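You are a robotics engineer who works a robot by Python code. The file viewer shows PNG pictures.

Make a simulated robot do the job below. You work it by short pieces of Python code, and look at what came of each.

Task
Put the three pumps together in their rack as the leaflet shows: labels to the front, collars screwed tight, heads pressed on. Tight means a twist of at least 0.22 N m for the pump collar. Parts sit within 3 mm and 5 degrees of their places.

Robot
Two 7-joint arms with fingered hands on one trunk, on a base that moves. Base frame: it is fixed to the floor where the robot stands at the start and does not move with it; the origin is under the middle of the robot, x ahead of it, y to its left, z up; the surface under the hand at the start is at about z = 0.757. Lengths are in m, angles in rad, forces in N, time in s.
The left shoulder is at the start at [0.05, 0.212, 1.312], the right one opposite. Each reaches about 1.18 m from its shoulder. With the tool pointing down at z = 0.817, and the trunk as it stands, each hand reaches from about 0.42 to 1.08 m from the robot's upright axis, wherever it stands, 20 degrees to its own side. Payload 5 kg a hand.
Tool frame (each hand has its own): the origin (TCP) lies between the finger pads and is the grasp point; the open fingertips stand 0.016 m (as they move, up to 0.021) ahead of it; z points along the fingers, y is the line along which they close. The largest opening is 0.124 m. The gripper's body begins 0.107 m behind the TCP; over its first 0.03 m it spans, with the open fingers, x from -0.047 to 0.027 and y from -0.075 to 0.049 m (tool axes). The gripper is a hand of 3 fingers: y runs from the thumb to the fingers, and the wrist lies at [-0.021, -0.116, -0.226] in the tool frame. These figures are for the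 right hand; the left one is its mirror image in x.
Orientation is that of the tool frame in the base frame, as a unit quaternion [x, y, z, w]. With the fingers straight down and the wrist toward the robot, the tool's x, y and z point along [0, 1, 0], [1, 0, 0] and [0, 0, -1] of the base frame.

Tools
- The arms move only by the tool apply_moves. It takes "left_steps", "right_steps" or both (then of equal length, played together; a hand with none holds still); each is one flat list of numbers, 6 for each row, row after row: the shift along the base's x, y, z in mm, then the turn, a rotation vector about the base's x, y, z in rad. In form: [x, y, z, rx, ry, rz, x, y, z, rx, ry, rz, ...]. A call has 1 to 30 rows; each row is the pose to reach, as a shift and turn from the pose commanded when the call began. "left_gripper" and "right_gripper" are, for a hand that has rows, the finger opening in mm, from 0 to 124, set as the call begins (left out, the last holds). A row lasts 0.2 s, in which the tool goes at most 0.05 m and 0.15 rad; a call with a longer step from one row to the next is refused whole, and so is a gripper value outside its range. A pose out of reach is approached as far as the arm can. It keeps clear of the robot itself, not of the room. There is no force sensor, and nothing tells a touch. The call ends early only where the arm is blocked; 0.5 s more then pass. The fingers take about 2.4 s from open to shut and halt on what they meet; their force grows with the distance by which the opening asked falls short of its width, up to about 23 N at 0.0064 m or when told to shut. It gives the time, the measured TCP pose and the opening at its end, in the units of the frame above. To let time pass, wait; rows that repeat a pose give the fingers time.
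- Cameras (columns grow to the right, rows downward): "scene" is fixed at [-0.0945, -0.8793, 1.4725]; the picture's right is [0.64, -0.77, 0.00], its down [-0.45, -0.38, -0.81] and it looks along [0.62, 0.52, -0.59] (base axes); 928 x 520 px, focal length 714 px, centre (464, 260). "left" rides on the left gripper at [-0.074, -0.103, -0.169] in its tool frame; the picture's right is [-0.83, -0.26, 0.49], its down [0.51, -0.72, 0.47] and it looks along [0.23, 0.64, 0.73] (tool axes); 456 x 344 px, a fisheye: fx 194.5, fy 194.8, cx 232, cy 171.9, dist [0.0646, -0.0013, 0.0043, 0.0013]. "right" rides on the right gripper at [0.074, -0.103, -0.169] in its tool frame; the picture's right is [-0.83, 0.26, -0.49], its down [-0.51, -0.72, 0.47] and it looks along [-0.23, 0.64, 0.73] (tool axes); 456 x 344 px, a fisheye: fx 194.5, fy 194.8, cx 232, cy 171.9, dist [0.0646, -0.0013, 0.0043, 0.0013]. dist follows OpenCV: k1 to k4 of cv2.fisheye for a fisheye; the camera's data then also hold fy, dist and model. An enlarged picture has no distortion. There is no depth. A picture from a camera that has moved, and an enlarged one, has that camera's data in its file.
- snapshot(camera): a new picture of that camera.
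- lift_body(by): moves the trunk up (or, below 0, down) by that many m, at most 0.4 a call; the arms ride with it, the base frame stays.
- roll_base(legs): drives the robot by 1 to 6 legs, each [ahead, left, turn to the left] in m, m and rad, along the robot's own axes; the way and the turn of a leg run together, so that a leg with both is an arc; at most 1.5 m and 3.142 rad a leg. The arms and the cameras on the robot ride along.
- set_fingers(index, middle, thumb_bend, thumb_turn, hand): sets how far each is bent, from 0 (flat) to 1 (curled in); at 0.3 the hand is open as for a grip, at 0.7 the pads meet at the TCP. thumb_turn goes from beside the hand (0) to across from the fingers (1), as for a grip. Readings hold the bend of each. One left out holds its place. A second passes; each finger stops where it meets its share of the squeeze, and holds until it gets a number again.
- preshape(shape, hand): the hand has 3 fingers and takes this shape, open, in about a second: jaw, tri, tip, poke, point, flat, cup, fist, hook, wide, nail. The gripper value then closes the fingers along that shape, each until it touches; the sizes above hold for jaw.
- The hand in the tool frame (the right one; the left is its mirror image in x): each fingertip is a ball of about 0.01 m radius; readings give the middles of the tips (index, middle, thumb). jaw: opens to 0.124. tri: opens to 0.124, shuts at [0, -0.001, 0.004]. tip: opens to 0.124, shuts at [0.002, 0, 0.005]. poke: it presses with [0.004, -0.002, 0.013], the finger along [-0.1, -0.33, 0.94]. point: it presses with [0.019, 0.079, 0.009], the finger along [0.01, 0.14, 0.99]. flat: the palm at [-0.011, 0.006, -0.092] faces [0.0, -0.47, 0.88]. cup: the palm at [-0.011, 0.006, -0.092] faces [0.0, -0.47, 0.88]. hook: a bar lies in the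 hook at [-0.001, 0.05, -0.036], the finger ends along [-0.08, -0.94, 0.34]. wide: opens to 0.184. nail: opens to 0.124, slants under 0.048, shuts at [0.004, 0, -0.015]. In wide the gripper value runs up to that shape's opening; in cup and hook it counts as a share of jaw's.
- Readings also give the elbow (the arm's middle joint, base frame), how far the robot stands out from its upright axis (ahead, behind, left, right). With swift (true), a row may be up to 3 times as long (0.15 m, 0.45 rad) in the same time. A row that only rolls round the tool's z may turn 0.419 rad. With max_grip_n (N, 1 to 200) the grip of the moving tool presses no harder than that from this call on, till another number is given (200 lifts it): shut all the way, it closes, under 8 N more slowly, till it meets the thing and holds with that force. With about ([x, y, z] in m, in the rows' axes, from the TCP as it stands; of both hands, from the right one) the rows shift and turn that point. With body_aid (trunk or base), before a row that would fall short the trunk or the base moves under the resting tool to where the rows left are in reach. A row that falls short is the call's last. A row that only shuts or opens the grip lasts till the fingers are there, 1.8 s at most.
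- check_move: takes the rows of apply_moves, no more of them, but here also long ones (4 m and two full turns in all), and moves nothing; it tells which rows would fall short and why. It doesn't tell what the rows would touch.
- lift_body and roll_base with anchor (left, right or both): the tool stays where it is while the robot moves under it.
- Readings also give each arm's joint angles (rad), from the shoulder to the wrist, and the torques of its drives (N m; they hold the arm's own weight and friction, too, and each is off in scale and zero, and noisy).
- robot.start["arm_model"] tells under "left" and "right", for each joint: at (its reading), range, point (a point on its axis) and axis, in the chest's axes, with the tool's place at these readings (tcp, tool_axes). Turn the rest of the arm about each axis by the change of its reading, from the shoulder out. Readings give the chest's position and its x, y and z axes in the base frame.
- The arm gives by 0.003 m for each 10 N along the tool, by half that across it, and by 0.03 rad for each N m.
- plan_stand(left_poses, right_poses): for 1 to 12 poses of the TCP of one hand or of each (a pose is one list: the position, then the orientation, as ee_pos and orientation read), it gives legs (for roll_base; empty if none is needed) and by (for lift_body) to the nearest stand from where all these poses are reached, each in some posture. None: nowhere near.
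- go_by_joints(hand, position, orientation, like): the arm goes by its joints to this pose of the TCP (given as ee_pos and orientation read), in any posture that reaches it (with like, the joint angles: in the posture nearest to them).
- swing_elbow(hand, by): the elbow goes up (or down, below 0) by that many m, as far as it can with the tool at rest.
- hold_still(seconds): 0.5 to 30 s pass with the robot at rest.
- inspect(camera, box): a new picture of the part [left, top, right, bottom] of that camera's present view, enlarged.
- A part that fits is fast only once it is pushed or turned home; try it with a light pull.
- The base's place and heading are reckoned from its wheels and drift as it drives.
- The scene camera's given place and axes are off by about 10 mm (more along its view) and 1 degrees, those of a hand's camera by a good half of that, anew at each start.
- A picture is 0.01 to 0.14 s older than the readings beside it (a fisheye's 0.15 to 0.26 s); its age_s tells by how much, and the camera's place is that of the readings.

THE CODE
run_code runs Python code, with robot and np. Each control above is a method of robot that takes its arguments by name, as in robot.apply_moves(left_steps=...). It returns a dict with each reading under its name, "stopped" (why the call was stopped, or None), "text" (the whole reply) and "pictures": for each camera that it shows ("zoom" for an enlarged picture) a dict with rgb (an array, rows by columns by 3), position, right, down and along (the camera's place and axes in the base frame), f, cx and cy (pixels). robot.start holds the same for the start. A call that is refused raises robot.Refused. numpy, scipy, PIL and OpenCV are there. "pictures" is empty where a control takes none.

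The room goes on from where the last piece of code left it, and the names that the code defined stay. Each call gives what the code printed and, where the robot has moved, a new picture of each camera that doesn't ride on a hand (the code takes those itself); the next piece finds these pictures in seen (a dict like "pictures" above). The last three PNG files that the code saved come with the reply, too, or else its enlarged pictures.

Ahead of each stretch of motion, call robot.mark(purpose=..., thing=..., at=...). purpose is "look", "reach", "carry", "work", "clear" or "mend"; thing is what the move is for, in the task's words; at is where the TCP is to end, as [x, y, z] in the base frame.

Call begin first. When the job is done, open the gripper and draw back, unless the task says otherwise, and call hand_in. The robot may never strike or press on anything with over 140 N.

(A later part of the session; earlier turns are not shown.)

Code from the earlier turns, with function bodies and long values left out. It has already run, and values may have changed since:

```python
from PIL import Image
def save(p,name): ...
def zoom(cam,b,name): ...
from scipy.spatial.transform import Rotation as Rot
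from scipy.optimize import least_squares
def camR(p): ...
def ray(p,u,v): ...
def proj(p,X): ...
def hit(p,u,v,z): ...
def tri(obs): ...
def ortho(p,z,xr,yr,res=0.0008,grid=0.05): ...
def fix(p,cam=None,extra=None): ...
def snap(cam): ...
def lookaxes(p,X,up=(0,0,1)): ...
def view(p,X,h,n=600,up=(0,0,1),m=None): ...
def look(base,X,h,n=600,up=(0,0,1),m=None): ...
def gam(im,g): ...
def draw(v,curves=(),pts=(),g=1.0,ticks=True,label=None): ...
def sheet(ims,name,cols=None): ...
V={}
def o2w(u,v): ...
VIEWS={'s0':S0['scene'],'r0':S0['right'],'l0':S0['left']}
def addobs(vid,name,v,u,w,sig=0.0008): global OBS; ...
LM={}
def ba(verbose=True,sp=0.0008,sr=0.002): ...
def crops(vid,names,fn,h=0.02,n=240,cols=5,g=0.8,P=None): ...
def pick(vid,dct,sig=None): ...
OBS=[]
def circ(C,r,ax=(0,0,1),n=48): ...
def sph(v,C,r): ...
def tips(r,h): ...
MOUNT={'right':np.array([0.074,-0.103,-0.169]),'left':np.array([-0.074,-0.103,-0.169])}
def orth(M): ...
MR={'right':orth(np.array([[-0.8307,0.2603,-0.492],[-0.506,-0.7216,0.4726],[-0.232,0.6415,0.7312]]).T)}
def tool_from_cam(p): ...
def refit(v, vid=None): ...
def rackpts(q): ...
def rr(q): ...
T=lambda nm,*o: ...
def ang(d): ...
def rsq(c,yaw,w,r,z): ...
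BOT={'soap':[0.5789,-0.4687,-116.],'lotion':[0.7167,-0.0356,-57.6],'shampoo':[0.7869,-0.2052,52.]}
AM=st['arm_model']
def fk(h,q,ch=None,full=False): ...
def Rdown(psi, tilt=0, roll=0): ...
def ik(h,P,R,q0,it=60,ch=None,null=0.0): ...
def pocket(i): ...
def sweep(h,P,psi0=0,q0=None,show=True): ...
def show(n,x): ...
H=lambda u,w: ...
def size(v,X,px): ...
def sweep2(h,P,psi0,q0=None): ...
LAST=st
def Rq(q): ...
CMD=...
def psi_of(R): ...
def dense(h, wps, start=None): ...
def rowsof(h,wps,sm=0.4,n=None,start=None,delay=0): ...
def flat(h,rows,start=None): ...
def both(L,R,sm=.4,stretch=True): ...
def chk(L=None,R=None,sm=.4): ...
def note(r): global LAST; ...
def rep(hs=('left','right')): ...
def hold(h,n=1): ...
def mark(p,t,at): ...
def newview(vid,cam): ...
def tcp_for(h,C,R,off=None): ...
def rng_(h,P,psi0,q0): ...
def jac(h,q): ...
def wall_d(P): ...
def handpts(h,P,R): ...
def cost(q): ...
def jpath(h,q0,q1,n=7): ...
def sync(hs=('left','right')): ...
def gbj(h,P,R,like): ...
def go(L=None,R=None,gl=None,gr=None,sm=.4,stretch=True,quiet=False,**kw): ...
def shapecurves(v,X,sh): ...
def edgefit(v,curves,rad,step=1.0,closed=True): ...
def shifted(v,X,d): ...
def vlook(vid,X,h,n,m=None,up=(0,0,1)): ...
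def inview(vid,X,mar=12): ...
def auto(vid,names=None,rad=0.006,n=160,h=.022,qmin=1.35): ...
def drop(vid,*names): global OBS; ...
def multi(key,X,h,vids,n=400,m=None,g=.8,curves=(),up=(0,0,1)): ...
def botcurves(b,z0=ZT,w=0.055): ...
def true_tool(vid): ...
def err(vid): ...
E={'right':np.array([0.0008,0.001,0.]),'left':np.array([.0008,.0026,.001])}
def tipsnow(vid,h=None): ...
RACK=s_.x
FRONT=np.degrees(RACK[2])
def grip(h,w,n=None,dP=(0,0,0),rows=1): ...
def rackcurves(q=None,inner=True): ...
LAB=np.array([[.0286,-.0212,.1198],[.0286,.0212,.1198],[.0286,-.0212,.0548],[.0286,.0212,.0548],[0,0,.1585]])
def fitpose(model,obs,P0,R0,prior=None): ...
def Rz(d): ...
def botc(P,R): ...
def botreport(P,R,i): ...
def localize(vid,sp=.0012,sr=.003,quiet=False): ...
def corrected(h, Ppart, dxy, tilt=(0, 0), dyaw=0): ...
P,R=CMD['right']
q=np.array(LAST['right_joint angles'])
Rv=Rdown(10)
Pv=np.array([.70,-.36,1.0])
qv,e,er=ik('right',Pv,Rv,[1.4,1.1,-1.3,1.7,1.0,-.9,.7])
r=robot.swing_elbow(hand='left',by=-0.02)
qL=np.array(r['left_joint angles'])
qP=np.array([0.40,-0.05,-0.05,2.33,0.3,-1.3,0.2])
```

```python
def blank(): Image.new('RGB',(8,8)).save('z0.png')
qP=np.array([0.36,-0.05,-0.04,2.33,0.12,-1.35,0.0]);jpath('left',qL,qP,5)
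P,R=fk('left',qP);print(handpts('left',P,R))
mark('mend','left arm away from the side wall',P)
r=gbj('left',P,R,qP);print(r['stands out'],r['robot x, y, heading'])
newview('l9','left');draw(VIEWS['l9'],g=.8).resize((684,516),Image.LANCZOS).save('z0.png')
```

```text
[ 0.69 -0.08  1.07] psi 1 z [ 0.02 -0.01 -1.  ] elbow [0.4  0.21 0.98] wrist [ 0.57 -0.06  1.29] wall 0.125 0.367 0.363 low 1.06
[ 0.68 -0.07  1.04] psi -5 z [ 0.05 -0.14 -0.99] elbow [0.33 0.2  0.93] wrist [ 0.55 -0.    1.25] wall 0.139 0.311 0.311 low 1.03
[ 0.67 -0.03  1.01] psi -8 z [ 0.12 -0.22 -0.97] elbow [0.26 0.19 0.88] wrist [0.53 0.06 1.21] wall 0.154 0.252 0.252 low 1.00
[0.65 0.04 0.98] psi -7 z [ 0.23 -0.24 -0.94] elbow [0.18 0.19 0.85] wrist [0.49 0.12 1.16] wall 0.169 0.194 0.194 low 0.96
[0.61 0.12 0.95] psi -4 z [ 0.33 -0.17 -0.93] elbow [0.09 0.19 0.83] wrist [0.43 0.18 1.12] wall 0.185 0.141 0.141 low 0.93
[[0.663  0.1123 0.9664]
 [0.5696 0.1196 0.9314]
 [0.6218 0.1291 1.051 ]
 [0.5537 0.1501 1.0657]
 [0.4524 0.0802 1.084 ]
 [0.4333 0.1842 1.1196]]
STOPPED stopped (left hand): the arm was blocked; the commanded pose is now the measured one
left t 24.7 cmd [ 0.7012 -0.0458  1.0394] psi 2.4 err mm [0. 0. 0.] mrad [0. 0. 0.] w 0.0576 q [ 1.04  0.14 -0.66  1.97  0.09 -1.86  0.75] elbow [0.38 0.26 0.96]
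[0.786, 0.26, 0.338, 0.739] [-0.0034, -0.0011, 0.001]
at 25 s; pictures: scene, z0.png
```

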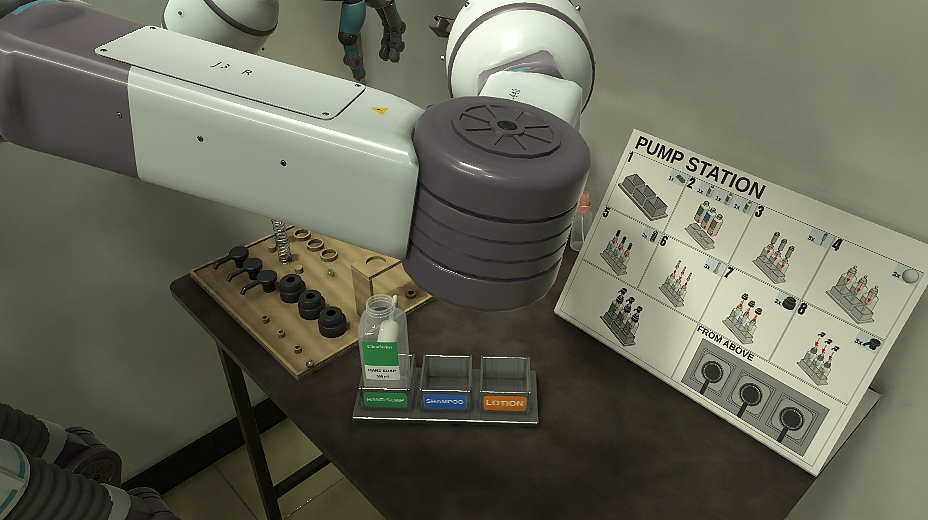

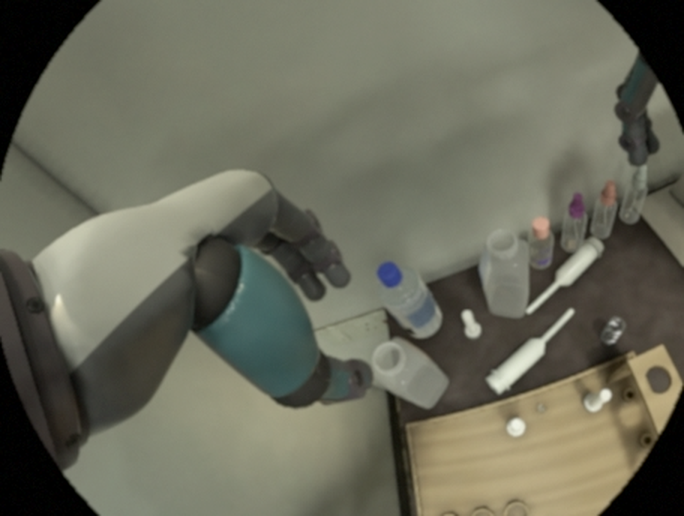

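```python
print(LAST['left_joint angles'],LAST['left_joint torques'],wall_d(LAST['left_elbow']))
qL=np.array(LAST['left_joint angles'])
def family(h,P,R,q0):
    out=[]
    for sg in(1,-1):
        q=np.array(q0);prev=None
        for k in range(90):
            n_=np.linalg.svd(jac(h,q))[2][-1]
            if prev is None: n_=n_*sg
            elif n_@prev<0: n_=-n_
            prev=n_;q2,e,er=ik(h,P,R,q+.08*n_,it=8)
            if e>.002 or er>.01 or np.linalg.norm(q2-q)<.02: break
            q=q2;out.append((sg*k,q))
    return [q for _,q in sorted(out,key=lambda x:x[0])]
tgt=np.array([.5,-.3,.82]);W0=np.array([.53,-.27,1.66])
def cost(q):
    P,R,pts,ax=fk('left',q,full=True);hp=handpts('left',P,R);cam=P+R@MOUNT['left'];al=R@MR['left'][:,2];d=tgt-cam;d/=np.linalg.norm(d)
    o=[0.05*(q-qL),[1.0*max(0,np.arccos(al@d)-.35)],5*(pts[5]-W0),20*np.maximum(0,1.43-hp[:,2]),[5*max(0,1.42-pts[3][2])]]
    rg=np.array(AM['left']['range']);o.append(5*np.maximum(0,rg[:,0]+.25-q));o.append(5*np.maximum(0,q-rg[:,1]+.25))
    return np.concatenate(o)
qH=least_squares(cost,[1.9,-.1,-1.2,1.3,1,-1.5,.8]).x;print(np.round(qH,2));jpath('left',qL,qH)
PH,RH=fk('left',qH);RH=orth(RH)
fam=family('left',PH,RH,qH)
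for q in fam[::4]:
    pts=fk('left',q,full=True)[2];print(np.round(q,2),np.round(pts[3],2),round(wall_d(pts[3]),3))
print(handpts('left',PH,RH))
blank()
```

```text
[1.037, 0.136, -0.658, 1.972, 0.091, -1.861, 0.749] [31.87, -0.57, 9.33, 10.66, -0.86, 1.69, 0.3] 0.0778264594764749
[ 2.47 -0.04 -1.44  1.34  1.62 -1.76 -2.27]
[ 0.7  -0.05  1.04] psi 2 z [ 0.08 -0.03 -1.  ] elbow [0.38 0.25 0.96] wrist [ 0.57 -0.02  1.26] wall 0.080 0.327 0.324 low 1.03
[ 0.71 -0.11  1.11] psi -34 z [ 0.17  0.25 -0.95] elbow [0.45 0.24 1.05] wrist [ 0.58 -0.08  1.33] wall 0.089 0.384 0.369 low 1.10
[ 0.71 -0.15  1.18] psi -65 z [ 0.43  0.43 -0.8 ] elbow [0.5  0.22 1.15] wrist [ 0.58 -0.14  1.4 ] wall 0.099 0.438 0.389 low 1.16
[ 0.72 -0.18  1.25] psi -93 z [ 0.7   0.39 -0.6 ] elbow [0.53 0.2  1.25] wrist [ 0.58 -0.18  1.47] wall 0.113 0.487 0.422 low 1.22
[ 0.72 -0.21  1.33] psi -126 z [ 0.87  0.2  -0.45] elbow [0.53 0.18 1.36] wrist [ 0.57 -0.22  1.53] wall 0.129 0.527 0.438 low 1.28
[ 0.71 -0.24  1.4 ] psi 178 z [ 0.9  -0.05 -0.42] elbow [0.5  0.17 1.47] wrist [ 0.55 -0.25  1.6 ] wall 0.148 0.558 0.459 low 1.35
[ 0.68 -0.26  1.47] psi 130 z [ 0.83 -0.26 -0.49] elbow [0.45 0.15 1.57] wrist [ 0.53 -0.27  1.67] wall 0.169 0.579 0.495 low 1.43
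[ 2.95 -0.14 -2.09  1.34  2.29 -1.27 -2.47] [0.31 0.11 1.71] 0.229
[ 2.83 -0.08 -1.93  1.34  2.11 -1.38 -2.39] [0.35 0.14 1.68] 0.201
[ 2.7  -0.05 -1.75  1.34  1.92 -1.51 -2.32] [0.39 0.15 1.65] 0.18
[ 2.57 -0.04 -1.58  1.34  1.75 -1.65 -2.29] [0.43 0.16 1.6 ] 0.169
[ 2.4  -0.05 -1.35  1.34  1.53 -1.83 -2.27] [0.47 0.15 1.54] 0.172
[ 2.27 -0.09 -1.18  1.34  1.35 -1.98 -2.29] [0.49 0.13 1.49] 0.186
[[ 0.6676 -0.2414  1.429 ]
 [ 0.7035 -0.2838  1.5121]
 [ 0.5923 -0.2207  1.4842]
 [ 0.5764 -0.2444  1.5511]
 [ 0.6098 -0.1966  1.661 ]
 [ 0.5266 -0.2695  1.6754]]
at 25 s; pictures: z0.png
```

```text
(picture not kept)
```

```python
hr=handpts('right',*CMD['right'])
for j7 in(0.7,0.0,-0.7):
    q=np.array([2.45,-.04,-1.42,1.34,1.6,-1.65,j7]);print('j7',j7)
    q0=np.array([.98,0.02,-.53,1.97,-.08,-1.9,.58])
    for t in np.linspace(0,1,7):
        P,R,pts,ax=fk('left',q0+(q-q0)*t,full=True);hp=handpts('left',P,R)
        print('  ',np.round(P,2),'low %.2f'%hp[:,2].min(),'to right hand %.2f'%np.linalg.norm(hp[:,None]-hr[None],axis=2).min(),'wall %.3f'%wall_d(pts[3]))
    cam=P+R@MOUNT['left'];al=R@MR['left'][:,2];print('  cam',cam,al,hp[:,2].min())
blank()
```

```text
j7 0.7
   [ 0.71 -0.03  1.06] low 1.05 to right hand 0.20 wall 0.134
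   [ 0.72 -0.13  1.14] low 1.13 to right hand 0.18 wall 0.133
   [ 0.7  -0.21  1.21] low 1.20 to right hand 0.14 wall 0.134
   [ 0.67 -0.25  1.26] low 1.25 to right hand 0.13 wall 0.139
   [ 0.65 -0.28  1.31] low 1.30 to right hand 0.16 wall 0.146
   [ 0.62 -0.28  1.37] low 1.35 to right hand 0.18 wall 0.155
   [ 0.6  -0.28  1.43] low 1.42 to right hand 0.22 wall 0.167
  cam [ 0.4787 -0.3302  1.5966] [ 0.6363  0.0565 -0.7692] 1.4180468794846985
j7 0.0
   [ 0.71 -0.03  1.06] low 1.05 to right hand 0.20 wall 0.134
   [ 0.72 -0.13  1.14] low 1.13 to right hand 0.18 wall 0.133
   [ 0.7 -0.2  1.2] low 1.20 to right hand 0.16 wall 0.134
   [ 0.68 -0.24  1.26] low 1.25 to right hand 0.15 wall 0.139
   [ 0.66 -0.26  1.31] low 1.30 to right hand 0.16 wall 0.146
   [ 0.64 -0.26  1.37] low 1.35 to right hand 0.18 wall 0.155
   [ 0.62 -0.25  1.44] low 1.42 to right hand 0.23 wall 0.167
  cam [ 0.4642 -0.2658  1.5832] [ 0.6639 -0.1053 -0.7403] 1.4153220637918917
j7 -0.7
   [ 0.71 -0.03  1.06] low 1.05 to right hand 0.20 wall 0.134
   [ 0.72 -0.12  1.14] low 1.13 to right hand 0.18 wall 0.133
   [ 0.71 -0.19  1.2 ] low 1.20 to right hand 0.17 wall 0.134
   [ 0.69 -0.23  1.26] low 1.25 to right hand 0.16 wall 0.139
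   [ 0.68 -0.24  1.32] low 1.30 to right hand 0.17 wall 0.146
   [ 0.66 -0.25  1.38] low 1.35 to right hand 0.19 wall 0.155
   [ 0.65 -0.24  1.45] low 1.42 to right hand 0.24 wall 0.167
  cam [ 0.4904 -0.2043  1.5916] [ 0.5916 -0.2534 -0.7653] 1.4175192127227103
at 25 s; pictures: z0.png
```

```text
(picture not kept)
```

```python
mark('mend','left elbow away from the side wall',CMD['left'][0])
r=robot.swing_elbow(hand='left',by=-0.04);note(r);print(r['stopped']);rep(['left']);print(r['stands out'])
qL=np.array(r['left_joint angles']);assert wall_d(r['left_elbow'])>.11
qH=np.array([2.45,-.04,-1.42,1.34,1.85,-1.55,-.6]);dmin=9
for t in np.linspace(0,1,13):
    P,R,pts,ax=fk('left',qL+(qH-qL)*t,full=True);hp=handpts('left',P,R);dmin=min(dmin,np.linalg.norm(hp[:,None]-hr[None],axis=2).min())
PH,RH=fk('left',qH);RH=orth(RH);print(PH,dmin,handpts('left',PH,RH)[:,2].min(),min(wall_d(fk('left',q,full=True)[2][3]) for q in family('left',PH,RH,qH)))
assert dmin>.135
mark('clear','left arm, out of the way of the shampoo bottle',PH)
r=gbj('left',PH,RH,qH);print(r['stands out'],r['robot x, y, heading'])
newview('l10','left');draw(VIEWS['l10'],g=.8).resize((684,516),Image.LANCZOS).save('z0.png')
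```

```text
None
left t 25.8 cmd [ 0.7012 -0.0458  1.0394] psi 2.4 err mm [-0.6  0.7  0.8] mrad [-3.  3. -2.] w 0.0576 q [ 0.91 -0.06 -0.48  1.97 -0.12 -1.86  0.49] elbow [0.33 0.17 0.93]
[0.786, 0.26, 0.281, 0.738]
[ 0.5884 -0.2735  1.4305] 0.10260454826955501 1.4011168947067358 0.16533468787821334
Traceback (most recent call last):
  File "code49", line 9, in <module>
    assert dmin>.135
           ^^^^^^^^^
AssertionError
at 26 s; pictures: scene
```

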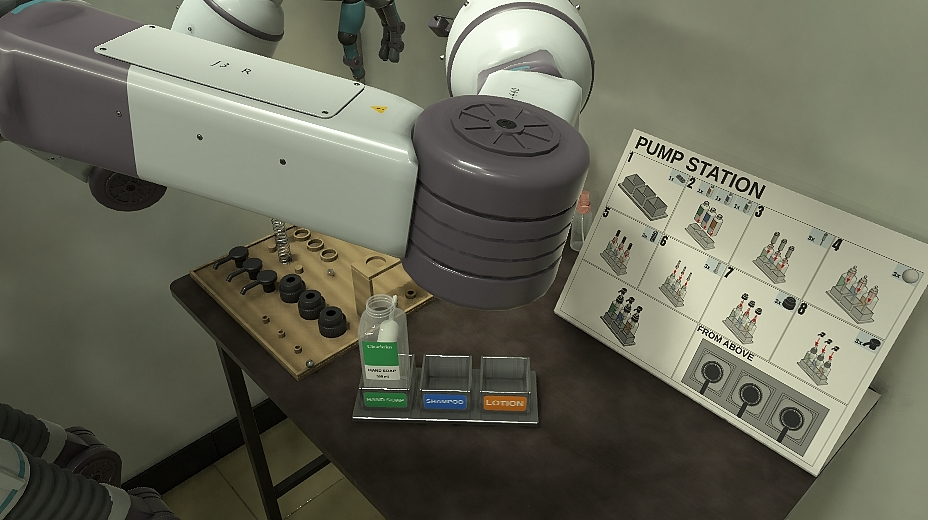

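```python
best=None
for j1 in(2.3,2.45):
  for j3 in(-1.25,-1.42):
    for j5 in(1.0,1.3,1.6):
      for j6 in(-1.4,-1.6):
        for j7 in(-.7,0,.5):
            q=np.array([j1,-.04,j3,1.34,j5,j6,j7]);dmin=9;xm=0
            for t in np.linspace(0,1,11):
                P,R,pts,ax=fk('left',qL+(q-qL)*t,full=True);hp=handpts('left',P,R);dmin=min(dmin,np.linalg.norm(hp[:,None]-hr[None],axis=2).min());xm=max(xm,hp[:,0].max())
            if hp[:,2].min()>1.42 and xm<.775:
                sc=min(dmin,.19)-.01*np.abs(q-qL).sum()
                if best is None or sc>best[0]: best=(sc,q,dmin,xm)
print(best);qH=best[1];jpath('left',qL,qH,5)
PH,RH=fk('left',qH);RH=orth(RH);wm=min(wall_d(fk('left',q,full=True)[2][3]) for q in family('left',PH,RH,qH));print(wm)
assert best[2]>.15 and wm>.125
mark('clear','left arm, out of the way of the shampoo bottle',PH)
r=gbj('left',PH,RH,qH);print(r['stands out'],r['robot x, y, heading'])
newview('l10','left');draw(VIEWS['l10'],g=.8).resize((684,516),Image.LANCZOS).save('z0.png')
```

```text
(np.float64(0.12357415424077473), array([ 2.45, -0.04, -1.25,  1.34,  1.3 , -1.6 ,  0.  ]), np.float64(0.17485415424077472), np.float64(0.7725477600369418))
[ 0.7  -0.04  1.04] psi 3 z [ 0.08 -0.04 -1.  ] elbow [0.33 0.17 0.93] wrist [ 0.57 -0.02  1.26] wall 0.171 0.325 0.322 low 1.03
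[ 0.73 -0.17  1.19] psi -26 z [ 0.22  0.03 -0.97] elbow [0.45 0.16 1.06] wrist [ 0.58 -0.11  1.39] wall 0.159 0.409 0.409 low 1.17
[ 0.71 -0.24  1.31] psi -48 z [ 0.36  0.14 -0.92] elbow [0.52 0.16 1.23] wrist [ 0.57 -0.18  1.51] wall 0.154 0.482 0.482 low 1.30
[ 0.68 -0.27  1.42] psi -60 z [ 0.47  0.27 -0.84] elbow [0.52 0.16 1.4 ] wrist [ 0.53 -0.23  1.62] wall 0.156 0.535 0.521 low 1.42
[ 0.64 -0.27  1.54] psi -64 z [ 0.54  0.38 -0.75] elbow [0.45 0.16 1.57] wrist [ 0.49 -0.25  1.74] wall 0.165 0.563 0.521 low 1.53
0.15571845774614868
left t 31.9 cmd [ 0.6428 -0.2706  1.5425] psi -63.8 err mm [ 0.4 -0.  -1.1] mrad [-1.  0. -3.] w 0.0576 q [ 2.55 -0.01 -1.38  1.34  1.43 -1.5   0.02] elbow [0.43 0.17 1.6 ]
[0.787, 0.26, 0.279, 0.738] [-0.0034, -0.0011, 0.001]
at 32 s; pictures: scene, z0.png
```

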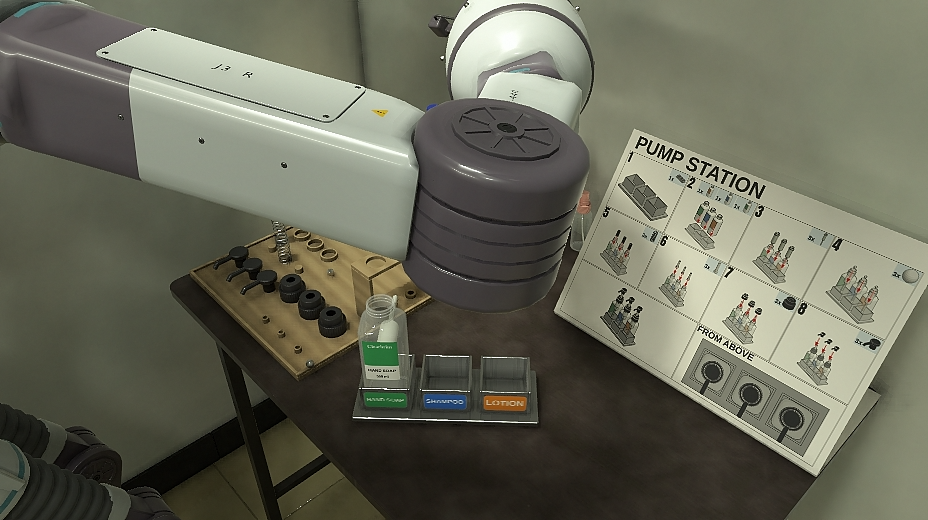

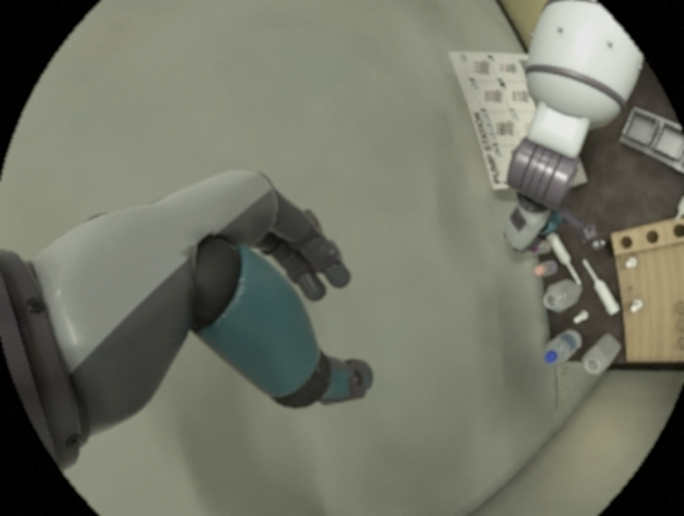

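```python
newview('r11','right');ims=auto('r11');localize('r11');err('r11');rep(['right'])
a=multi('sh2',[*BOT['shampoo'][:2],.84],.06,['r11'],480,640,curves=botcurves(BOT['shampoo'],z0=.7555))
b=multi('lo2',[*BOT['lotion'][:2],.84],.06,['r11'],480,640,curves=botcurves(BOT['lotion'],z0=.7555))
sheet(a+b,'z0.png')
```

```text
r11 VEX [-1.1  0.2 -1.3 -0.7 -0.6  1.5] {'holeF': 0.4, 'holeM': 0.1, 'ballB': 0.2}
r11 camera says true-cmd mm [0.5 1.9 0.8] mrad [-1.6  3.4  1.5]
right t 31.9 cmd [ 0.699  -0.3615  0.9996] psi 9.8 err mm [ 1.6  2.5 -0.6] mrad [0. 0. 0.] w 0.0575 q [ 1.42  1.23 -1.16  1.95  1.04 -1.02  0.61] elbow [ 0.23 -0.65  1.23]
at 32 s; pictures: z0.png
```

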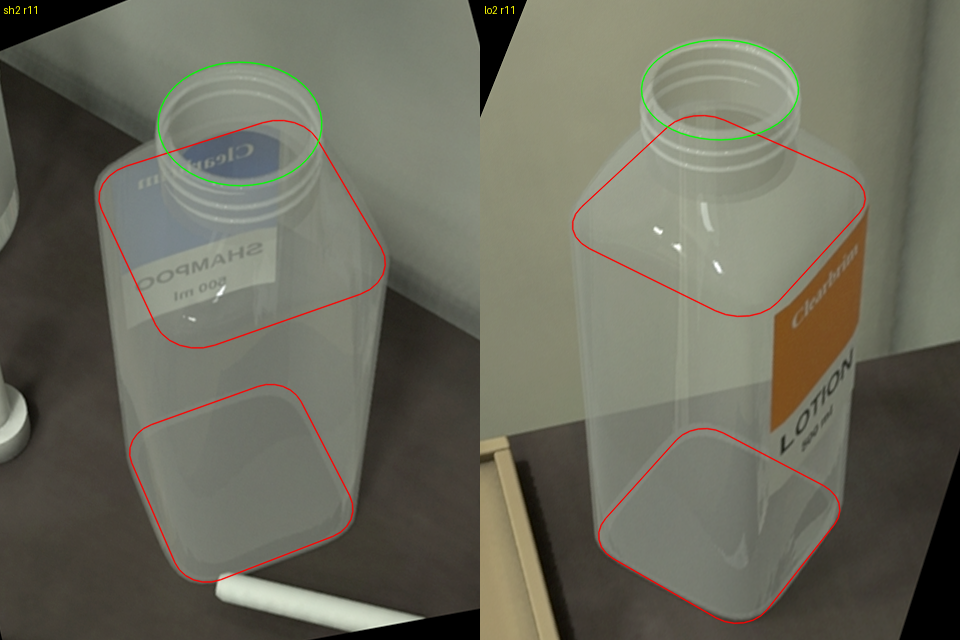

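```python
CMD['right']=[np.array([.70,-.36,1.0]),Rdown(10)];E['right']=np.zeros(3)
v=V[('sh2','r11')];print(ang(hit(v,128,328,.8103)-hit(v,275,282,.8103))-90)
v=V[('lo2','r11')];print(ang(hit(v,388,207,.8753)-hit(v,295,314,.8753))-90)
P,R=true_tool('r11')
def toolbox(P,R,x,y,z): return P+np.array([[x[0],y[0],z],[x[1],y[0],z],[x[1],y[1],z],[x[0],y[1],z],[x[0],y[0],z]])@R.T
v=vlook('l10',P+[0,0,.08],.13,700);Tn=tipsnow('r11')
draw(v,[(toolbox(P,R,(-.037,.031),(-.07,.07),-.06),(255,0,0)),(toolbox(P,R,(-.047,.027),(-.075,.049),-.12),(0,255,0))]+[(sph(v,t,.01),(255,255,0)) for t in Tn],g=.8).save('z0.png')
```

```text
50.16802974750067
-56.41285027035081
at 32 s; pictures: z0.png
```

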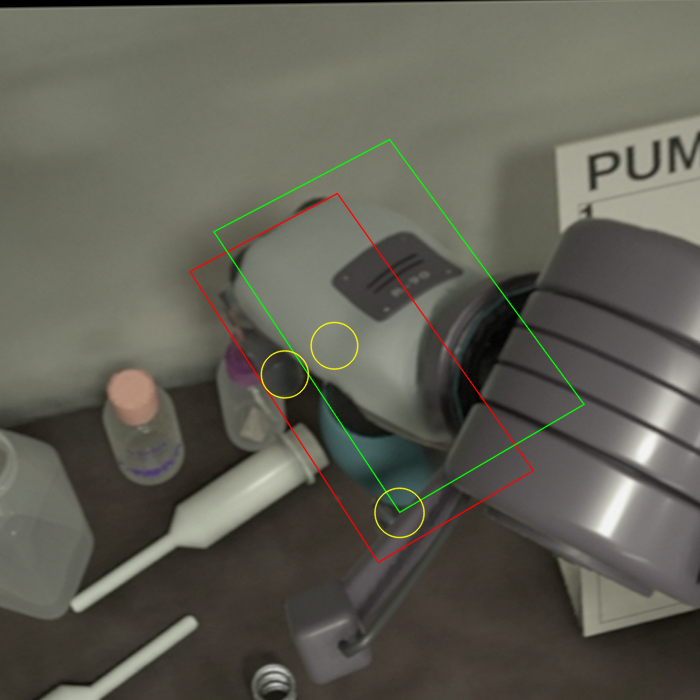

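```python
BOT['shampoo'][2]=51.;BOT['lotion'][2]=-57.
Rs=Rdown(10);G=tcp_for('right',[*BOT['shampoo'][:2],0.904],Rs)
mark('reach','shampoo bottle',G)
r=go(R=[(G+[-.005,-.01,.05],Rs,.2),(G+[0,0,.035],Rs,.1)],gr=50)
newview('r12','right');ims=auto('r12');localize('r12');err('r12')
Tn=tipsnow('r12')
v=vlook('r12',[*BOT['shampoo'][:2],.88],.075,600);draw(v,botcurves(BOT['shampoo'],z0=.7555)+[(sph(v,t,.01),(255,255,0)) for t in Tn],g=.8).save('z0.png')
```

```text
8 rows
right t 34.0 cmd [ 0.787  -0.2021  0.943 ] psi 10.0 err mm [1.2 1.3 0.1] mrad [ 4. -1. -3.] w 0.0499 q [ 1.44  0.85 -1.23  1.75  0.83 -1.11  0.77] elbow [ 0.36 -0.55  1.17]
r12 VEX [-0.2 -0.2  0.1  0.4 -0.1  0.5] {'ballB': 0.0}
r12 camera says true-cmd mm [-1.   1.6 -0.5] mrad [ 1.4  0.3 -0.4]
at 34 s; pictures: scene, z0.png
```

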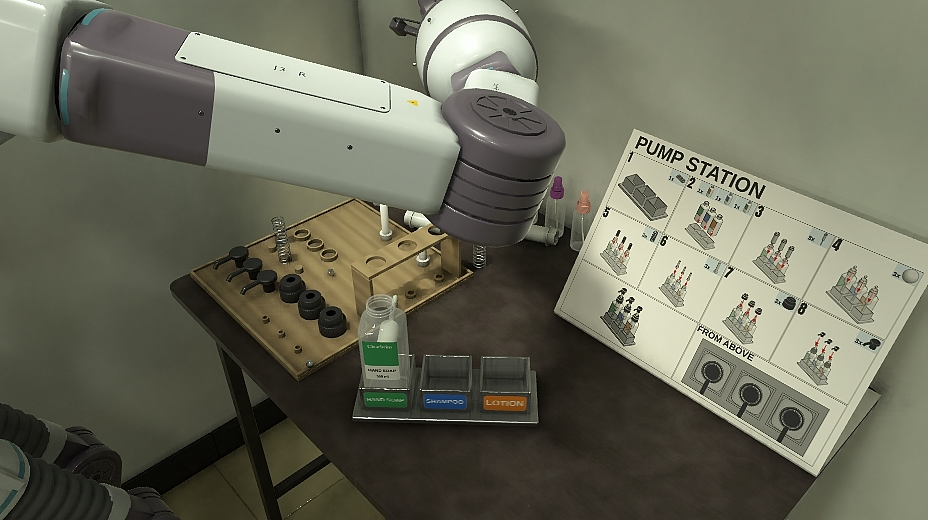

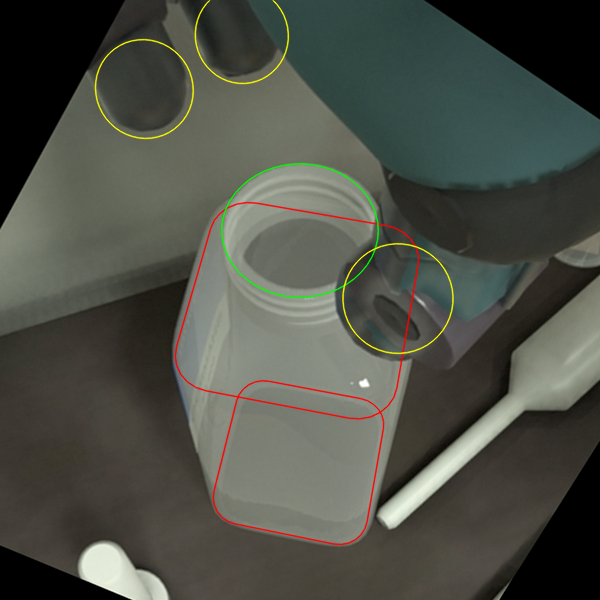

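```python
G=G-np.array([-.0005,.001,.001])
r=go(R=[(G,Rs,.09)],sm=.2,quiet=True)
r=grip('right',0,14);assert .018<r['right_gripper_width']<.034
psi1=10+(FRONT-BOT['shampoo'][2])%360;Rp=Rdown(psi1);print(psi1)
H=tcp_for('right',[*pocket(1),0.904-.7555+0.8067+0.013],Rp)
back=-np.array([np.cos(RACK[2]),np.sin(RACK[2]),0])
w=[(G+[0,0,.03],Rs,.08),(G+[-.02,-.02,.085],Rdown(18),.18),([.69,-.33,.995],Rdown(60)),([.56,-.41,.99],Rdown(120)),(H+.06*back+[0,0,.012],Rp),(H,Rp,.1)]
c=chk(R=w);assert 'every row' in c['text']
mark('carry','shampoo bottle',H-[0,0,.053])
r=go(R=w)
newview('r13','right');ims=auto('r13');localize('r13');err('r13')
ims=[]
for vid in['s0','r13']:
    v=vlook(vid,[*pocket(1),.875],.075,560,800);V[('h',vid)]=v;ims.append(draw(v,botcurves([*pocket(1),FRONT],z0=.8197,w=.056)+rackcurves(),g=.8))
sheet(ims,'z0.png')
```

```text
t 36.6 w 0.0287 tips [[0.009, 0.0167, 0.0047], [-0.0153, 0.0228, 0.0039], [-0.0002, -0.0297, 0.0029]]
175.81755114772713
29 rows: every row is in reach
right fingertips at the last pose, as now bent (base frame): [[0.378, -0.465, 0.967], [0.373, -0.441, 0.967], [0.423, -0.461, 0.968]]
29 rows
right t 43.2 cmd [ 0.3957 -0.459   0.9722] psi 175.8 err mm [ 0.3 -0.2 -1.4] mrad [-4.  2. -2.] w 0.0252 q [ 1.3   1.41 -1.17  2.07  1.83 -1.92 -2.37] elbow [ 0.15 -0.68  1.26]
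r13 VEX [-0.7  1.7 -0.8 -2.3 -1.9  0.6] {'ring3': 0.2, 'holeN': 0.2, 'ballA': 0.1, 'peg2': 7.5, 'collar3': 0.1, 'collar2': 0.1, 'collar1': 0.0}
r13 camera says true-cmd mm [ 3.   0.5 -3.3] mrad [-2.7 -2.  -1.8]
at 43 s; pictures: scene, z0.png
```

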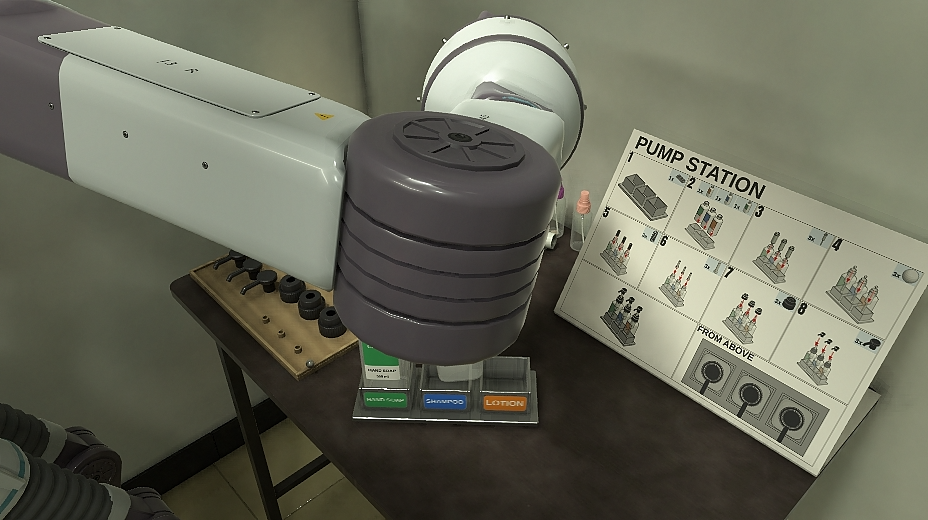

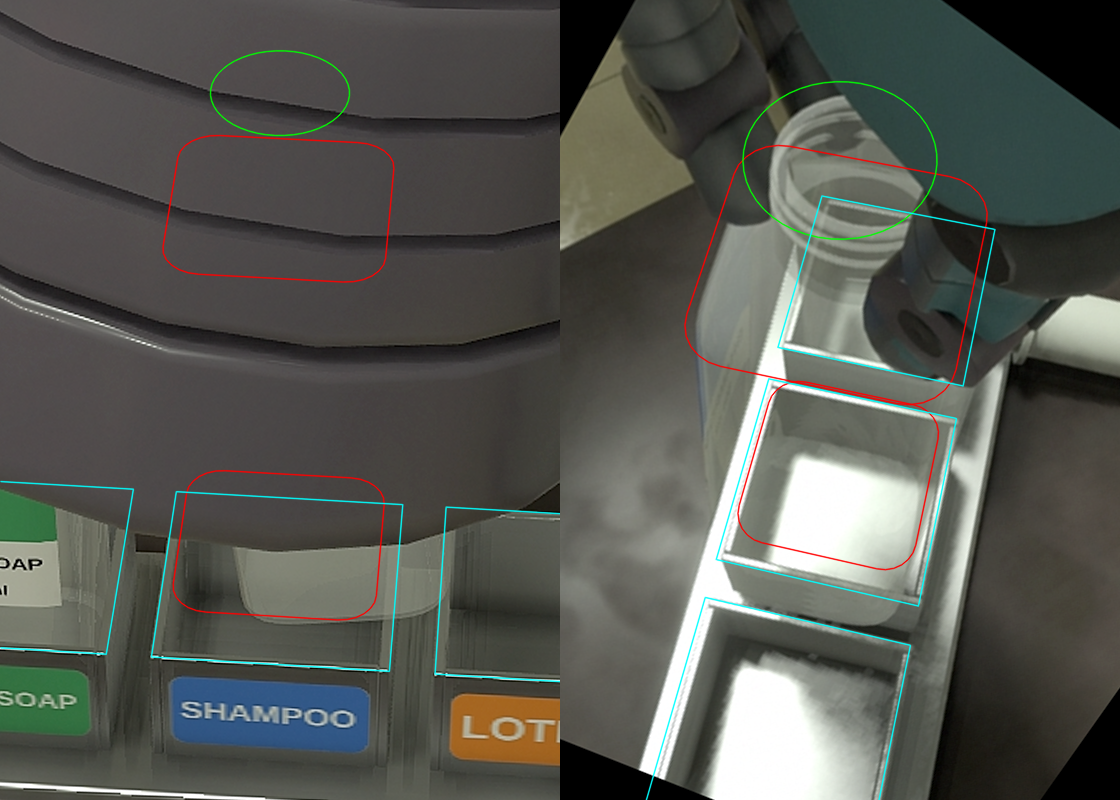

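```python
print(LAST['right_fingertips'])
a=vlook('s0',np.r_[pocket(1),.815]+[.006,-.012,0],.055,600,400);b=vlook('r13',np.r_[pocket(1),.89]+[.006,-.012,0],.065,800,1000)
V['a'],V['b']=a,b
draw(a,g=.7).save('z0.png');draw(b,g=.8).save('z1.png')
```

```text
[[0.009, 0.0167, 0.0047], [-0.0157, 0.0212, 0.0049], [0.0, -0.0267, 0.0036]]
at 43 s; pictures: z0.png, z1.png
```

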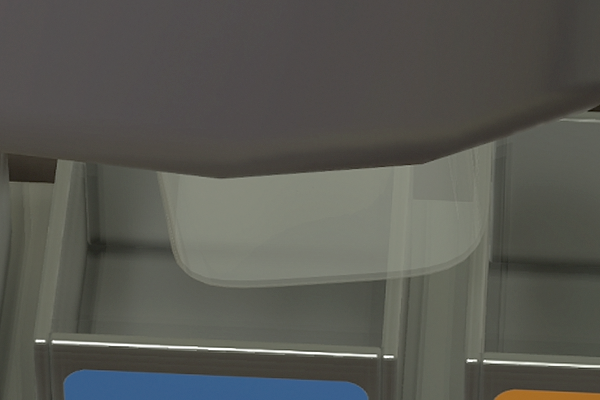

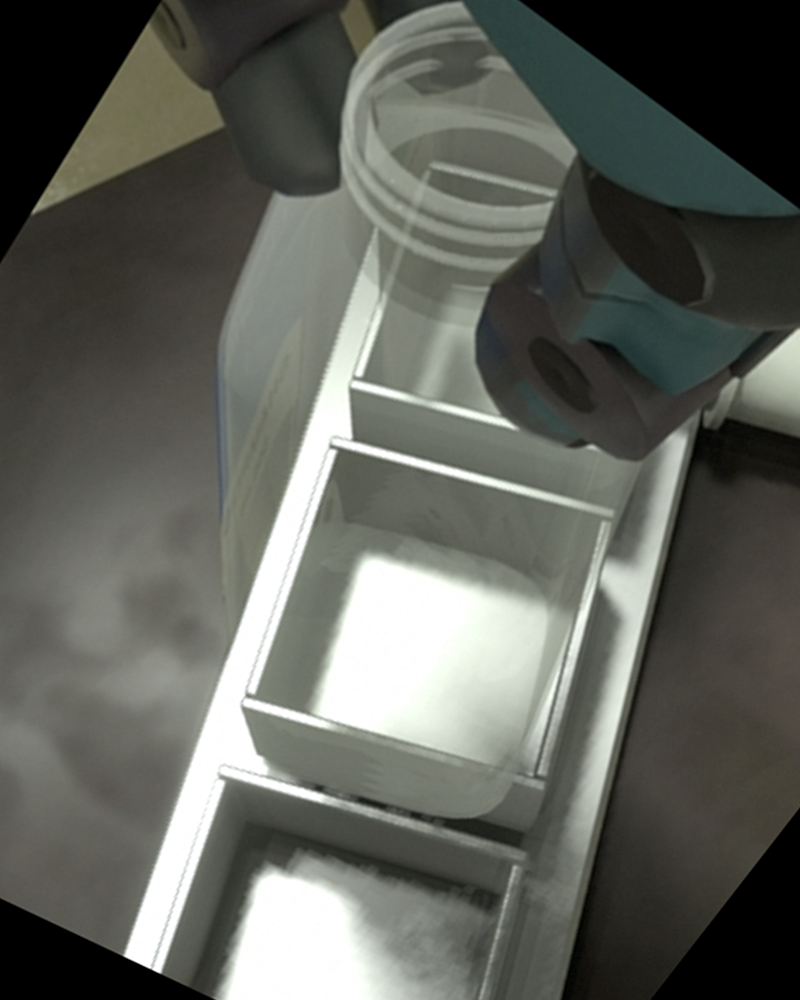

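```python
def simq(h,rows,q,null=0.):
    out=[];q=np.array(q)
    for P,R in rows:
        q,e,er=ik(h,P,R,q,it=12,null=0);out.append((q.copy(),e,er))
    return out
rows=rowsof('right',w,start=[G,Rs]);o=simq('right',rows,[1.44,0.85,-1.23,1.75,0.83,-1.11,0.77]);print('predicted',np.round(o[-1][0],2),'seen',LAST['right_joint angles'])
def segd(a,b,c,d):
    t=np.linspace(0,1,25)[:,None];A=a+(b-a)*t;B=c+(d-c)*t;return np.linalg.norm(A[:,None]-B[None],axis=2).min()
SC=VIEWS['s0']['position']
def occl(h,q,X):
    P,R,p,ax=fk(h,q,full=True);X=np.array(X);fa=p[4]+(p[5]-p[4])*np.array([[.15],[.6]])
    L=[(p[2],p[3],.05),(p[3]-.035*ax[3],p[3]+.035*ax[3],.062),(p[3],p[4],.05),(fa[0],fa[1],.082),(p[5],p[6],.055),(p[6],P+R@[-.01,-.01,-.12],.045)]
    t=np.linspace(0,1,200)[:,None];S=SC+(X-SC)*t;o=[]
    for a_,b_,r_ in L:
        B=a_+(b_-a_)*np.linspace(0,1,15)[:,None];o.append(np.linalg.norm(S[:,None]-B[None],axis=2).min()-r_)
    return min(o)
fam=family('right',*CMD['right'],LAST['right_joint angles'])
for q in fam[::4]:
    print(np.round(q,2),np.round(fk('right',q,full=True)[2][3],2),'clear at z .83 %.3f, .94 %.3f'%(occl('right',q,[*pocket(1),.83]),occl('right',q,[*pocket(1),.94])))
blank()
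```

```text
predicted [ 1.35  1.42 -1.22  2.07  1.83 -1.91 -2.38] seen [1.302, 1.414, -1.171, 2.068, 1.826, -1.92, -2.372]
[ 2.54  1.34 -2.55  2.07  1.94 -1.68 -2.45] [ 0.17 -0.67  1.36] clear at z .83 0.068, .94 0.035
[ 2.37  1.38 -2.34  2.07  1.91 -1.74 -2.43] [ 0.16 -0.68  1.34] clear at z .83 0.046, .94 0.012
[ 2.16  1.41 -2.11  2.07  1.89 -1.78 -2.42] [ 0.16 -0.68  1.32] clear at z .83 0.028, .94 -0.006
[ 1.95  1.42 -1.87  2.07  1.87 -1.82 -2.4 ] [ 0.15 -0.68  1.31] clear at z .83 0.015, .94 -0.020
[ 1.73  1.43 -1.64  2.07  1.86 -1.85 -2.39] [ 0.15 -0.68  1.29] clear at z .83 0.004, .94 -0.032
[ 1.52  1.43 -1.4   2.07  1.84 -1.89 -2.38] [ 0.15 -0.68  1.28] clear at z .83 -0.007, .94 -0.044
[ 1.36  1.42 -1.23  2.07  1.83 -1.91 -2.38] [ 0.14 -0.68  1.27] clear at z .83 -0.015, .94 -0.051
[ 1.04  1.39 -0.88  2.07  1.81 -1.97 -2.36] [ 0.14 -0.68  1.24] clear at z .83 -0.032, .94 -0.053
at 43 s; pictures: z0.png
```

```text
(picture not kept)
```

```python
mark('look','shampoo bottle',CMD['right'][0])
r=robot.swing_elbow(hand='right',by=0.08);note(r);print(r['stopped']);rep(['right'])
newview('r14','right');ims=auto('r14');localize('r14');err('r14')
a=vlook('s0',np.r_[pocket(1),.875]+[.003,-.006,0],.06,600,900);b=vlook('r14',np.r_[pocket(1),.89]+[.006,-.012,0],.06,600,900)
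V['a'],V['b']=a,b
sheet([draw(a,g=.8),draw(b,g=.8)],'z0.png')
```

```text
None
right t 46.4 cmd [ 0.3957 -0.459   0.9722] psi 175.8 err mm [-0.  -0.1 -1.1] mrad [-3.  0. -2.] w 0.0254 q [ 2.34  1.38 -2.31  2.07  1.91 -1.74 -2.43] elbow [ 0.17 -0.68  1.34]
r14 VEX [-1.1  2.5 -0.6 -0.8 -2.1  1. ] {'ring3': 0.2, 'holeN': 0.2, 'ballA': 0.2, 'peg2': 7.5, 'collar3': 0.1, 'collar2': 0.1, 'collar1': 0.1}
r14 camera says true-cmd mm [ 3.   0.4 -3.6] mrad [-3.  -1.1 -1.7]
at 46 s; pictures: scene, z0.png
```

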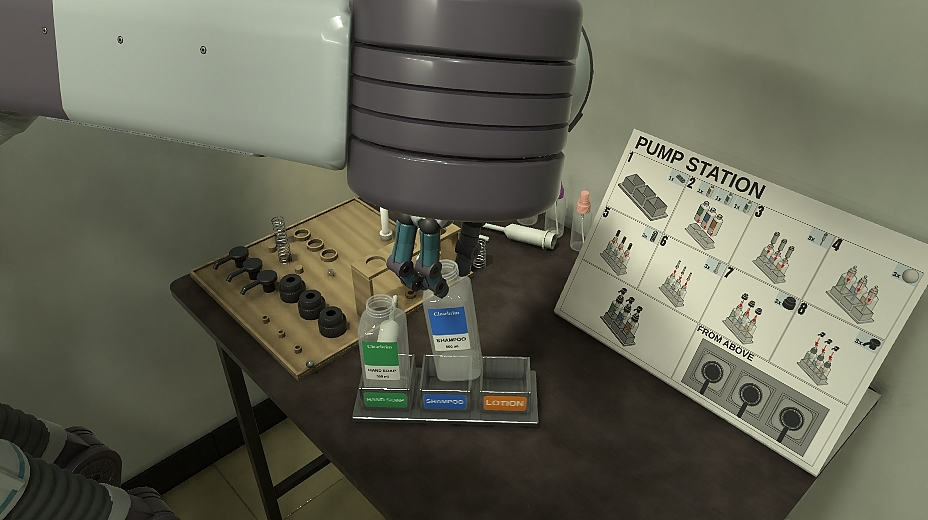

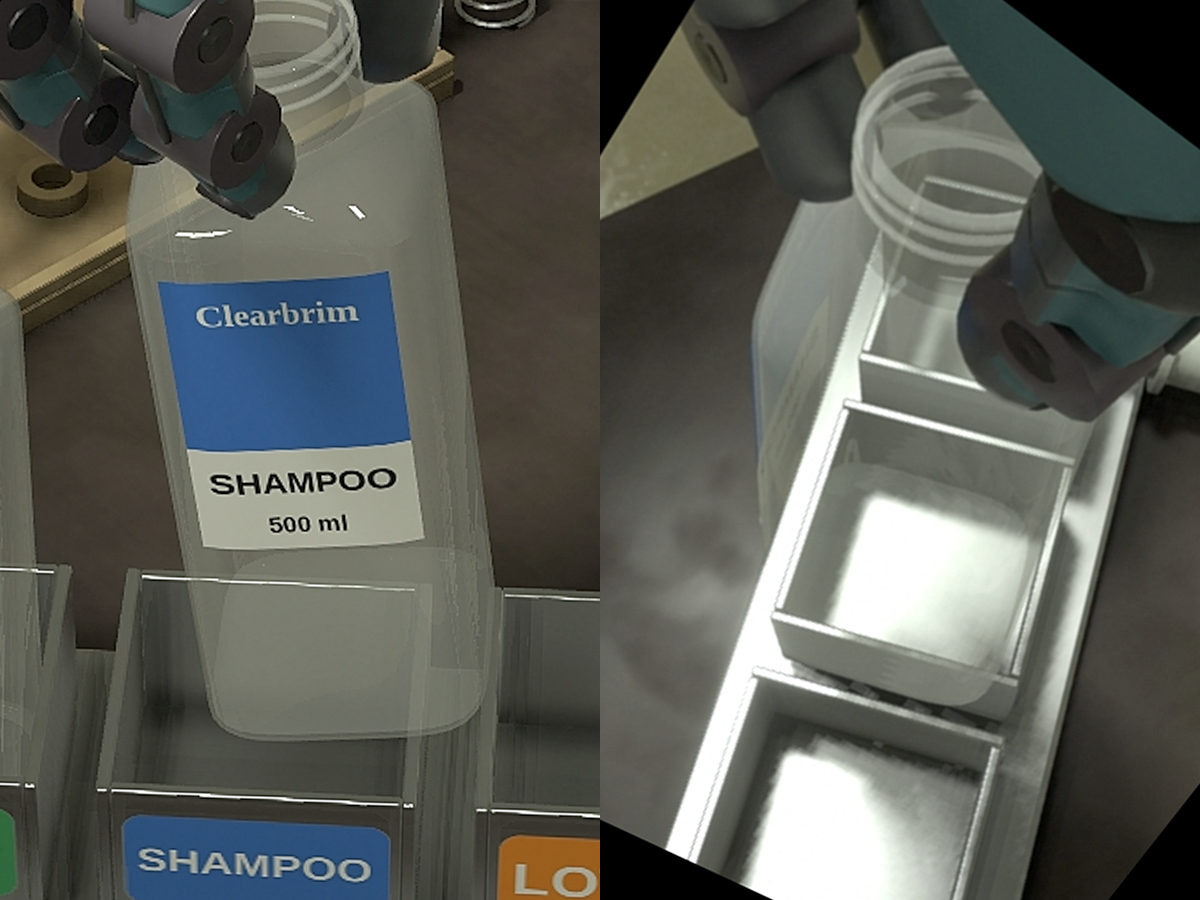

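```python
def fitpose2(P0,R0,pts=(),crv=(),prior=None):
    # pts: (view, model point, u, v); crv: (view, model curve, [(u,v)...], weight)
    def f(x):
        R=Rot.from_rotvec(x[3:]).as_matrix()@R0;o=[]
        for v,m,u,w in pts:
            X=x[:3]+R@m;o+=list((proj(v,X)-[u+.5,w+.5])*np.linalg.norm(X-v['position'])/v['f']*1000)
        for v,c,uv,wt in crv:
            X=x[:3]+c@R.T;U=proj(v,X);sc=np.linalg.norm(X.mean(0)-v['position'])/v['f']*1000
            A,B=U[:-1],U[1:];D=B-A
            for p in np.array(uv)+.5:
                t=np.clip(((p-A)*D).sum(1)/((D*D).sum(1)+1e-12),0,1);e=p-A-t[:,None]*D;k=np.argmin((e*e).sum(1))
                o.append(wt*sc*np.linalg.norm(e[k])*np.sign(D[k,0]*e[k,1]-D[k,1]*e[k,0]))
        if prior is not None: o+=list(prior(x[:3],R))
        return o
    s=least_squares(f,np.r_[P0,0,0,0],x_scale=.001,loss='soft_l1',f_scale=.7);return s.x[:3],Rot.from_rotvec(s.x[3:]).as_matrix()@R0,np.round(s.fun,1)
BOTC=rsq([0,0],0,.0555,.011,.001);NECK=circ([0,0,.1585],.0172)
a,b=V['a'],V['b'];sh=lambda L,d:[(u-d,w) for u,w in L]
pts=[(a,LAB[0],159,282),(a,LAB[1],388,271),(a,LAB[2],203,546),(a,LAB[3],424,539)]
crv=[(a,BOTC,[(214,712),(232,735),(270,741),(330,739),(400,735),(450,728),(478,712)],.7),(b,NECK,sh([(858,125),(880,82),(915,55),(945,46)],600),.7),(b,BOTC,sh([(985,692),(960,705),(900,697),(850,683),(1000,660)],600),.5)]
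Pb,Rb,res_=fitpose2(np.r_[pocket(1),.817]+[.011,-.015,0],Rot.from_rotvec([-.09,-.07,0]).as_matrix()@Rz(FRONT),pts,crv);print(res_);botreport(Pb,Rb,1)
sheet([draw(v,botc(Pb,Rb)+rackcurves(),g=.8) for v in(a,b)],'z0.png')
P,R=true_tool('r14');print('neck in tool',R.T@(Pb+Rb@[0,0,.1485]-P))
```

```text
[ 0.4  0.5 -0.4  0.5  0.9 -0.2 -0.4 -0.4  0.3  0.3  0.2  0.2 -0.1 -0.3  0.1  0.4 -0.1  0.1  0.1  0.3  0.   0.4  0.5  0.6]
bottom [ 0.4061 -0.4713  0.8193] to pocket mm [-10.1  15.3] above rim 12.7 tilt mrad [-39. 124.] yaw err -0.3
neck in tool [-0.0059 -0.001   0.002 ]
at 46 s; pictures: z0.png
```

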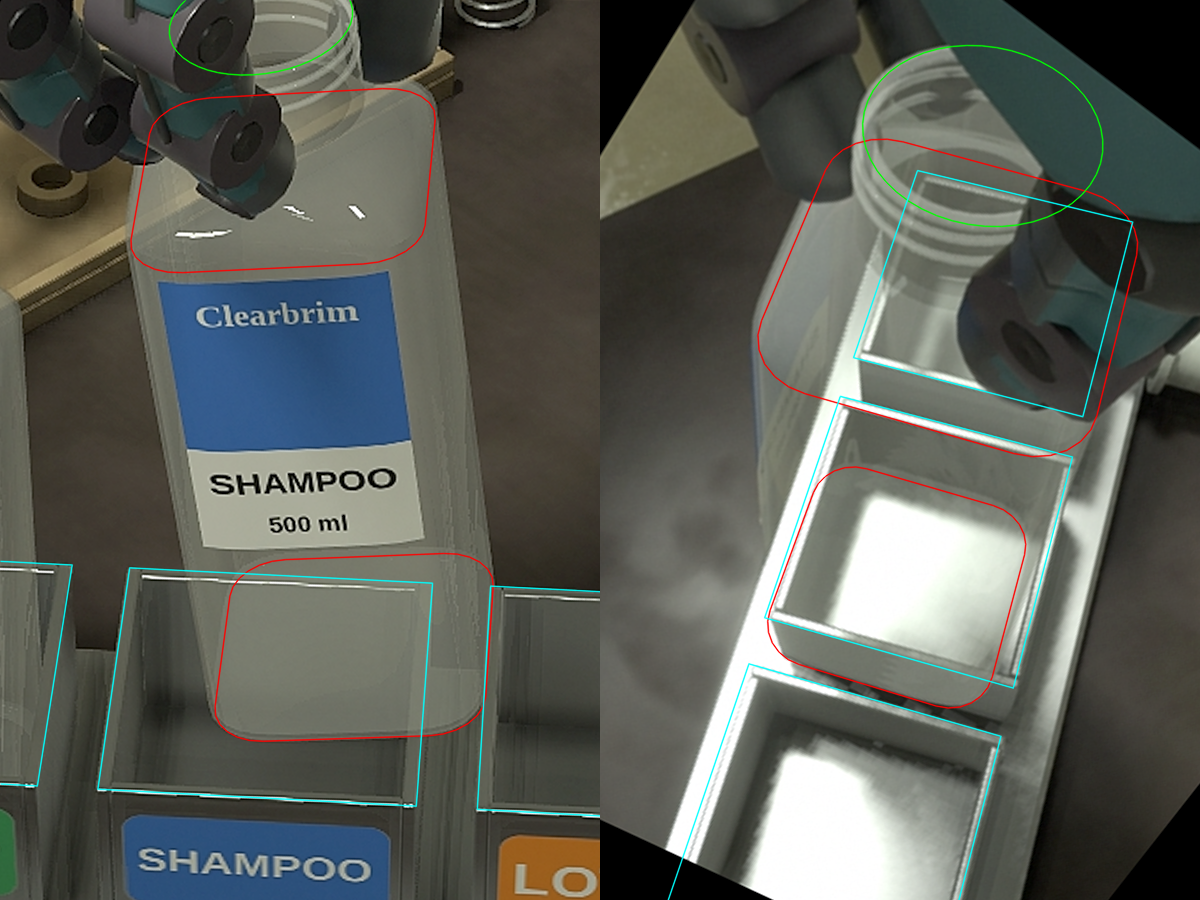

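```python
def prune(thr=1.0):
    global OBS
    keep=[]
    for o in OBS:
        if o[1] in LM and o[0] not in('s0','r0','l0'):
            p=VIEWS[o[0]];d=LM[o[1]]-p['position'];e=np.linalg.norm(np.cross(d,camR(p)@o[2]))*1000
            if e>thr: continue
        keep.append(o)
    OBS=keep
prune()
P1,R1=corrected('right',Pb,(-.0101+.0004,.0153+.0003),Rb[:2,2],0.3)
mark('carry','shampoo bottle',P1-[0,0,.053])
r=go(R=[(P1-[0,0,.002],R1,.05,.25),(P1-[0,0,.008],R1,.03)],sm=.2)
newview('r15','right');ims=auto('r15');localize('r15');err('r15')
a=vlook('s0',np.r_[pocket(1),.865],.06,600,900);b=vlook('r15',np.r_[pocket(1),.885],.06,600,900);V['a'],V['b']=a,b
sheet([draw(v,botc(np.r_[pocket(1),.8113],Rz(FRONT))+rackcurves(),g=.8) for v in(a,b)],'z0.png')
```

```text
5 rows
right t 48.0 cmd [ 0.392  -0.4625  0.9648] psi 176.3 err mm [-1.1  0.8  1.5] mrad [-4.  2. -0.] w 0.0253 q [ 2.27  1.42 -2.23  2.02  1.97 -1.77 -2.54] elbow [ 0.15 -0.68  1.32]
r15 VEX [-1.3  2.2 -1.  -2.6 -0.2  2.6] {'holeN': 0.2, 'ballA': 0.2, 'ballC': 12.1, 'peg2': 7.8, 'collar3': 0.1, 'collar2': 0.1, 'collar1': 0.2}
r15 camera says true-cmd mm [ 2.3  1.6 -0.4] mrad [-1.9 -2.3 -1.4]
at 48 s; pictures: scene, z0.png
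```

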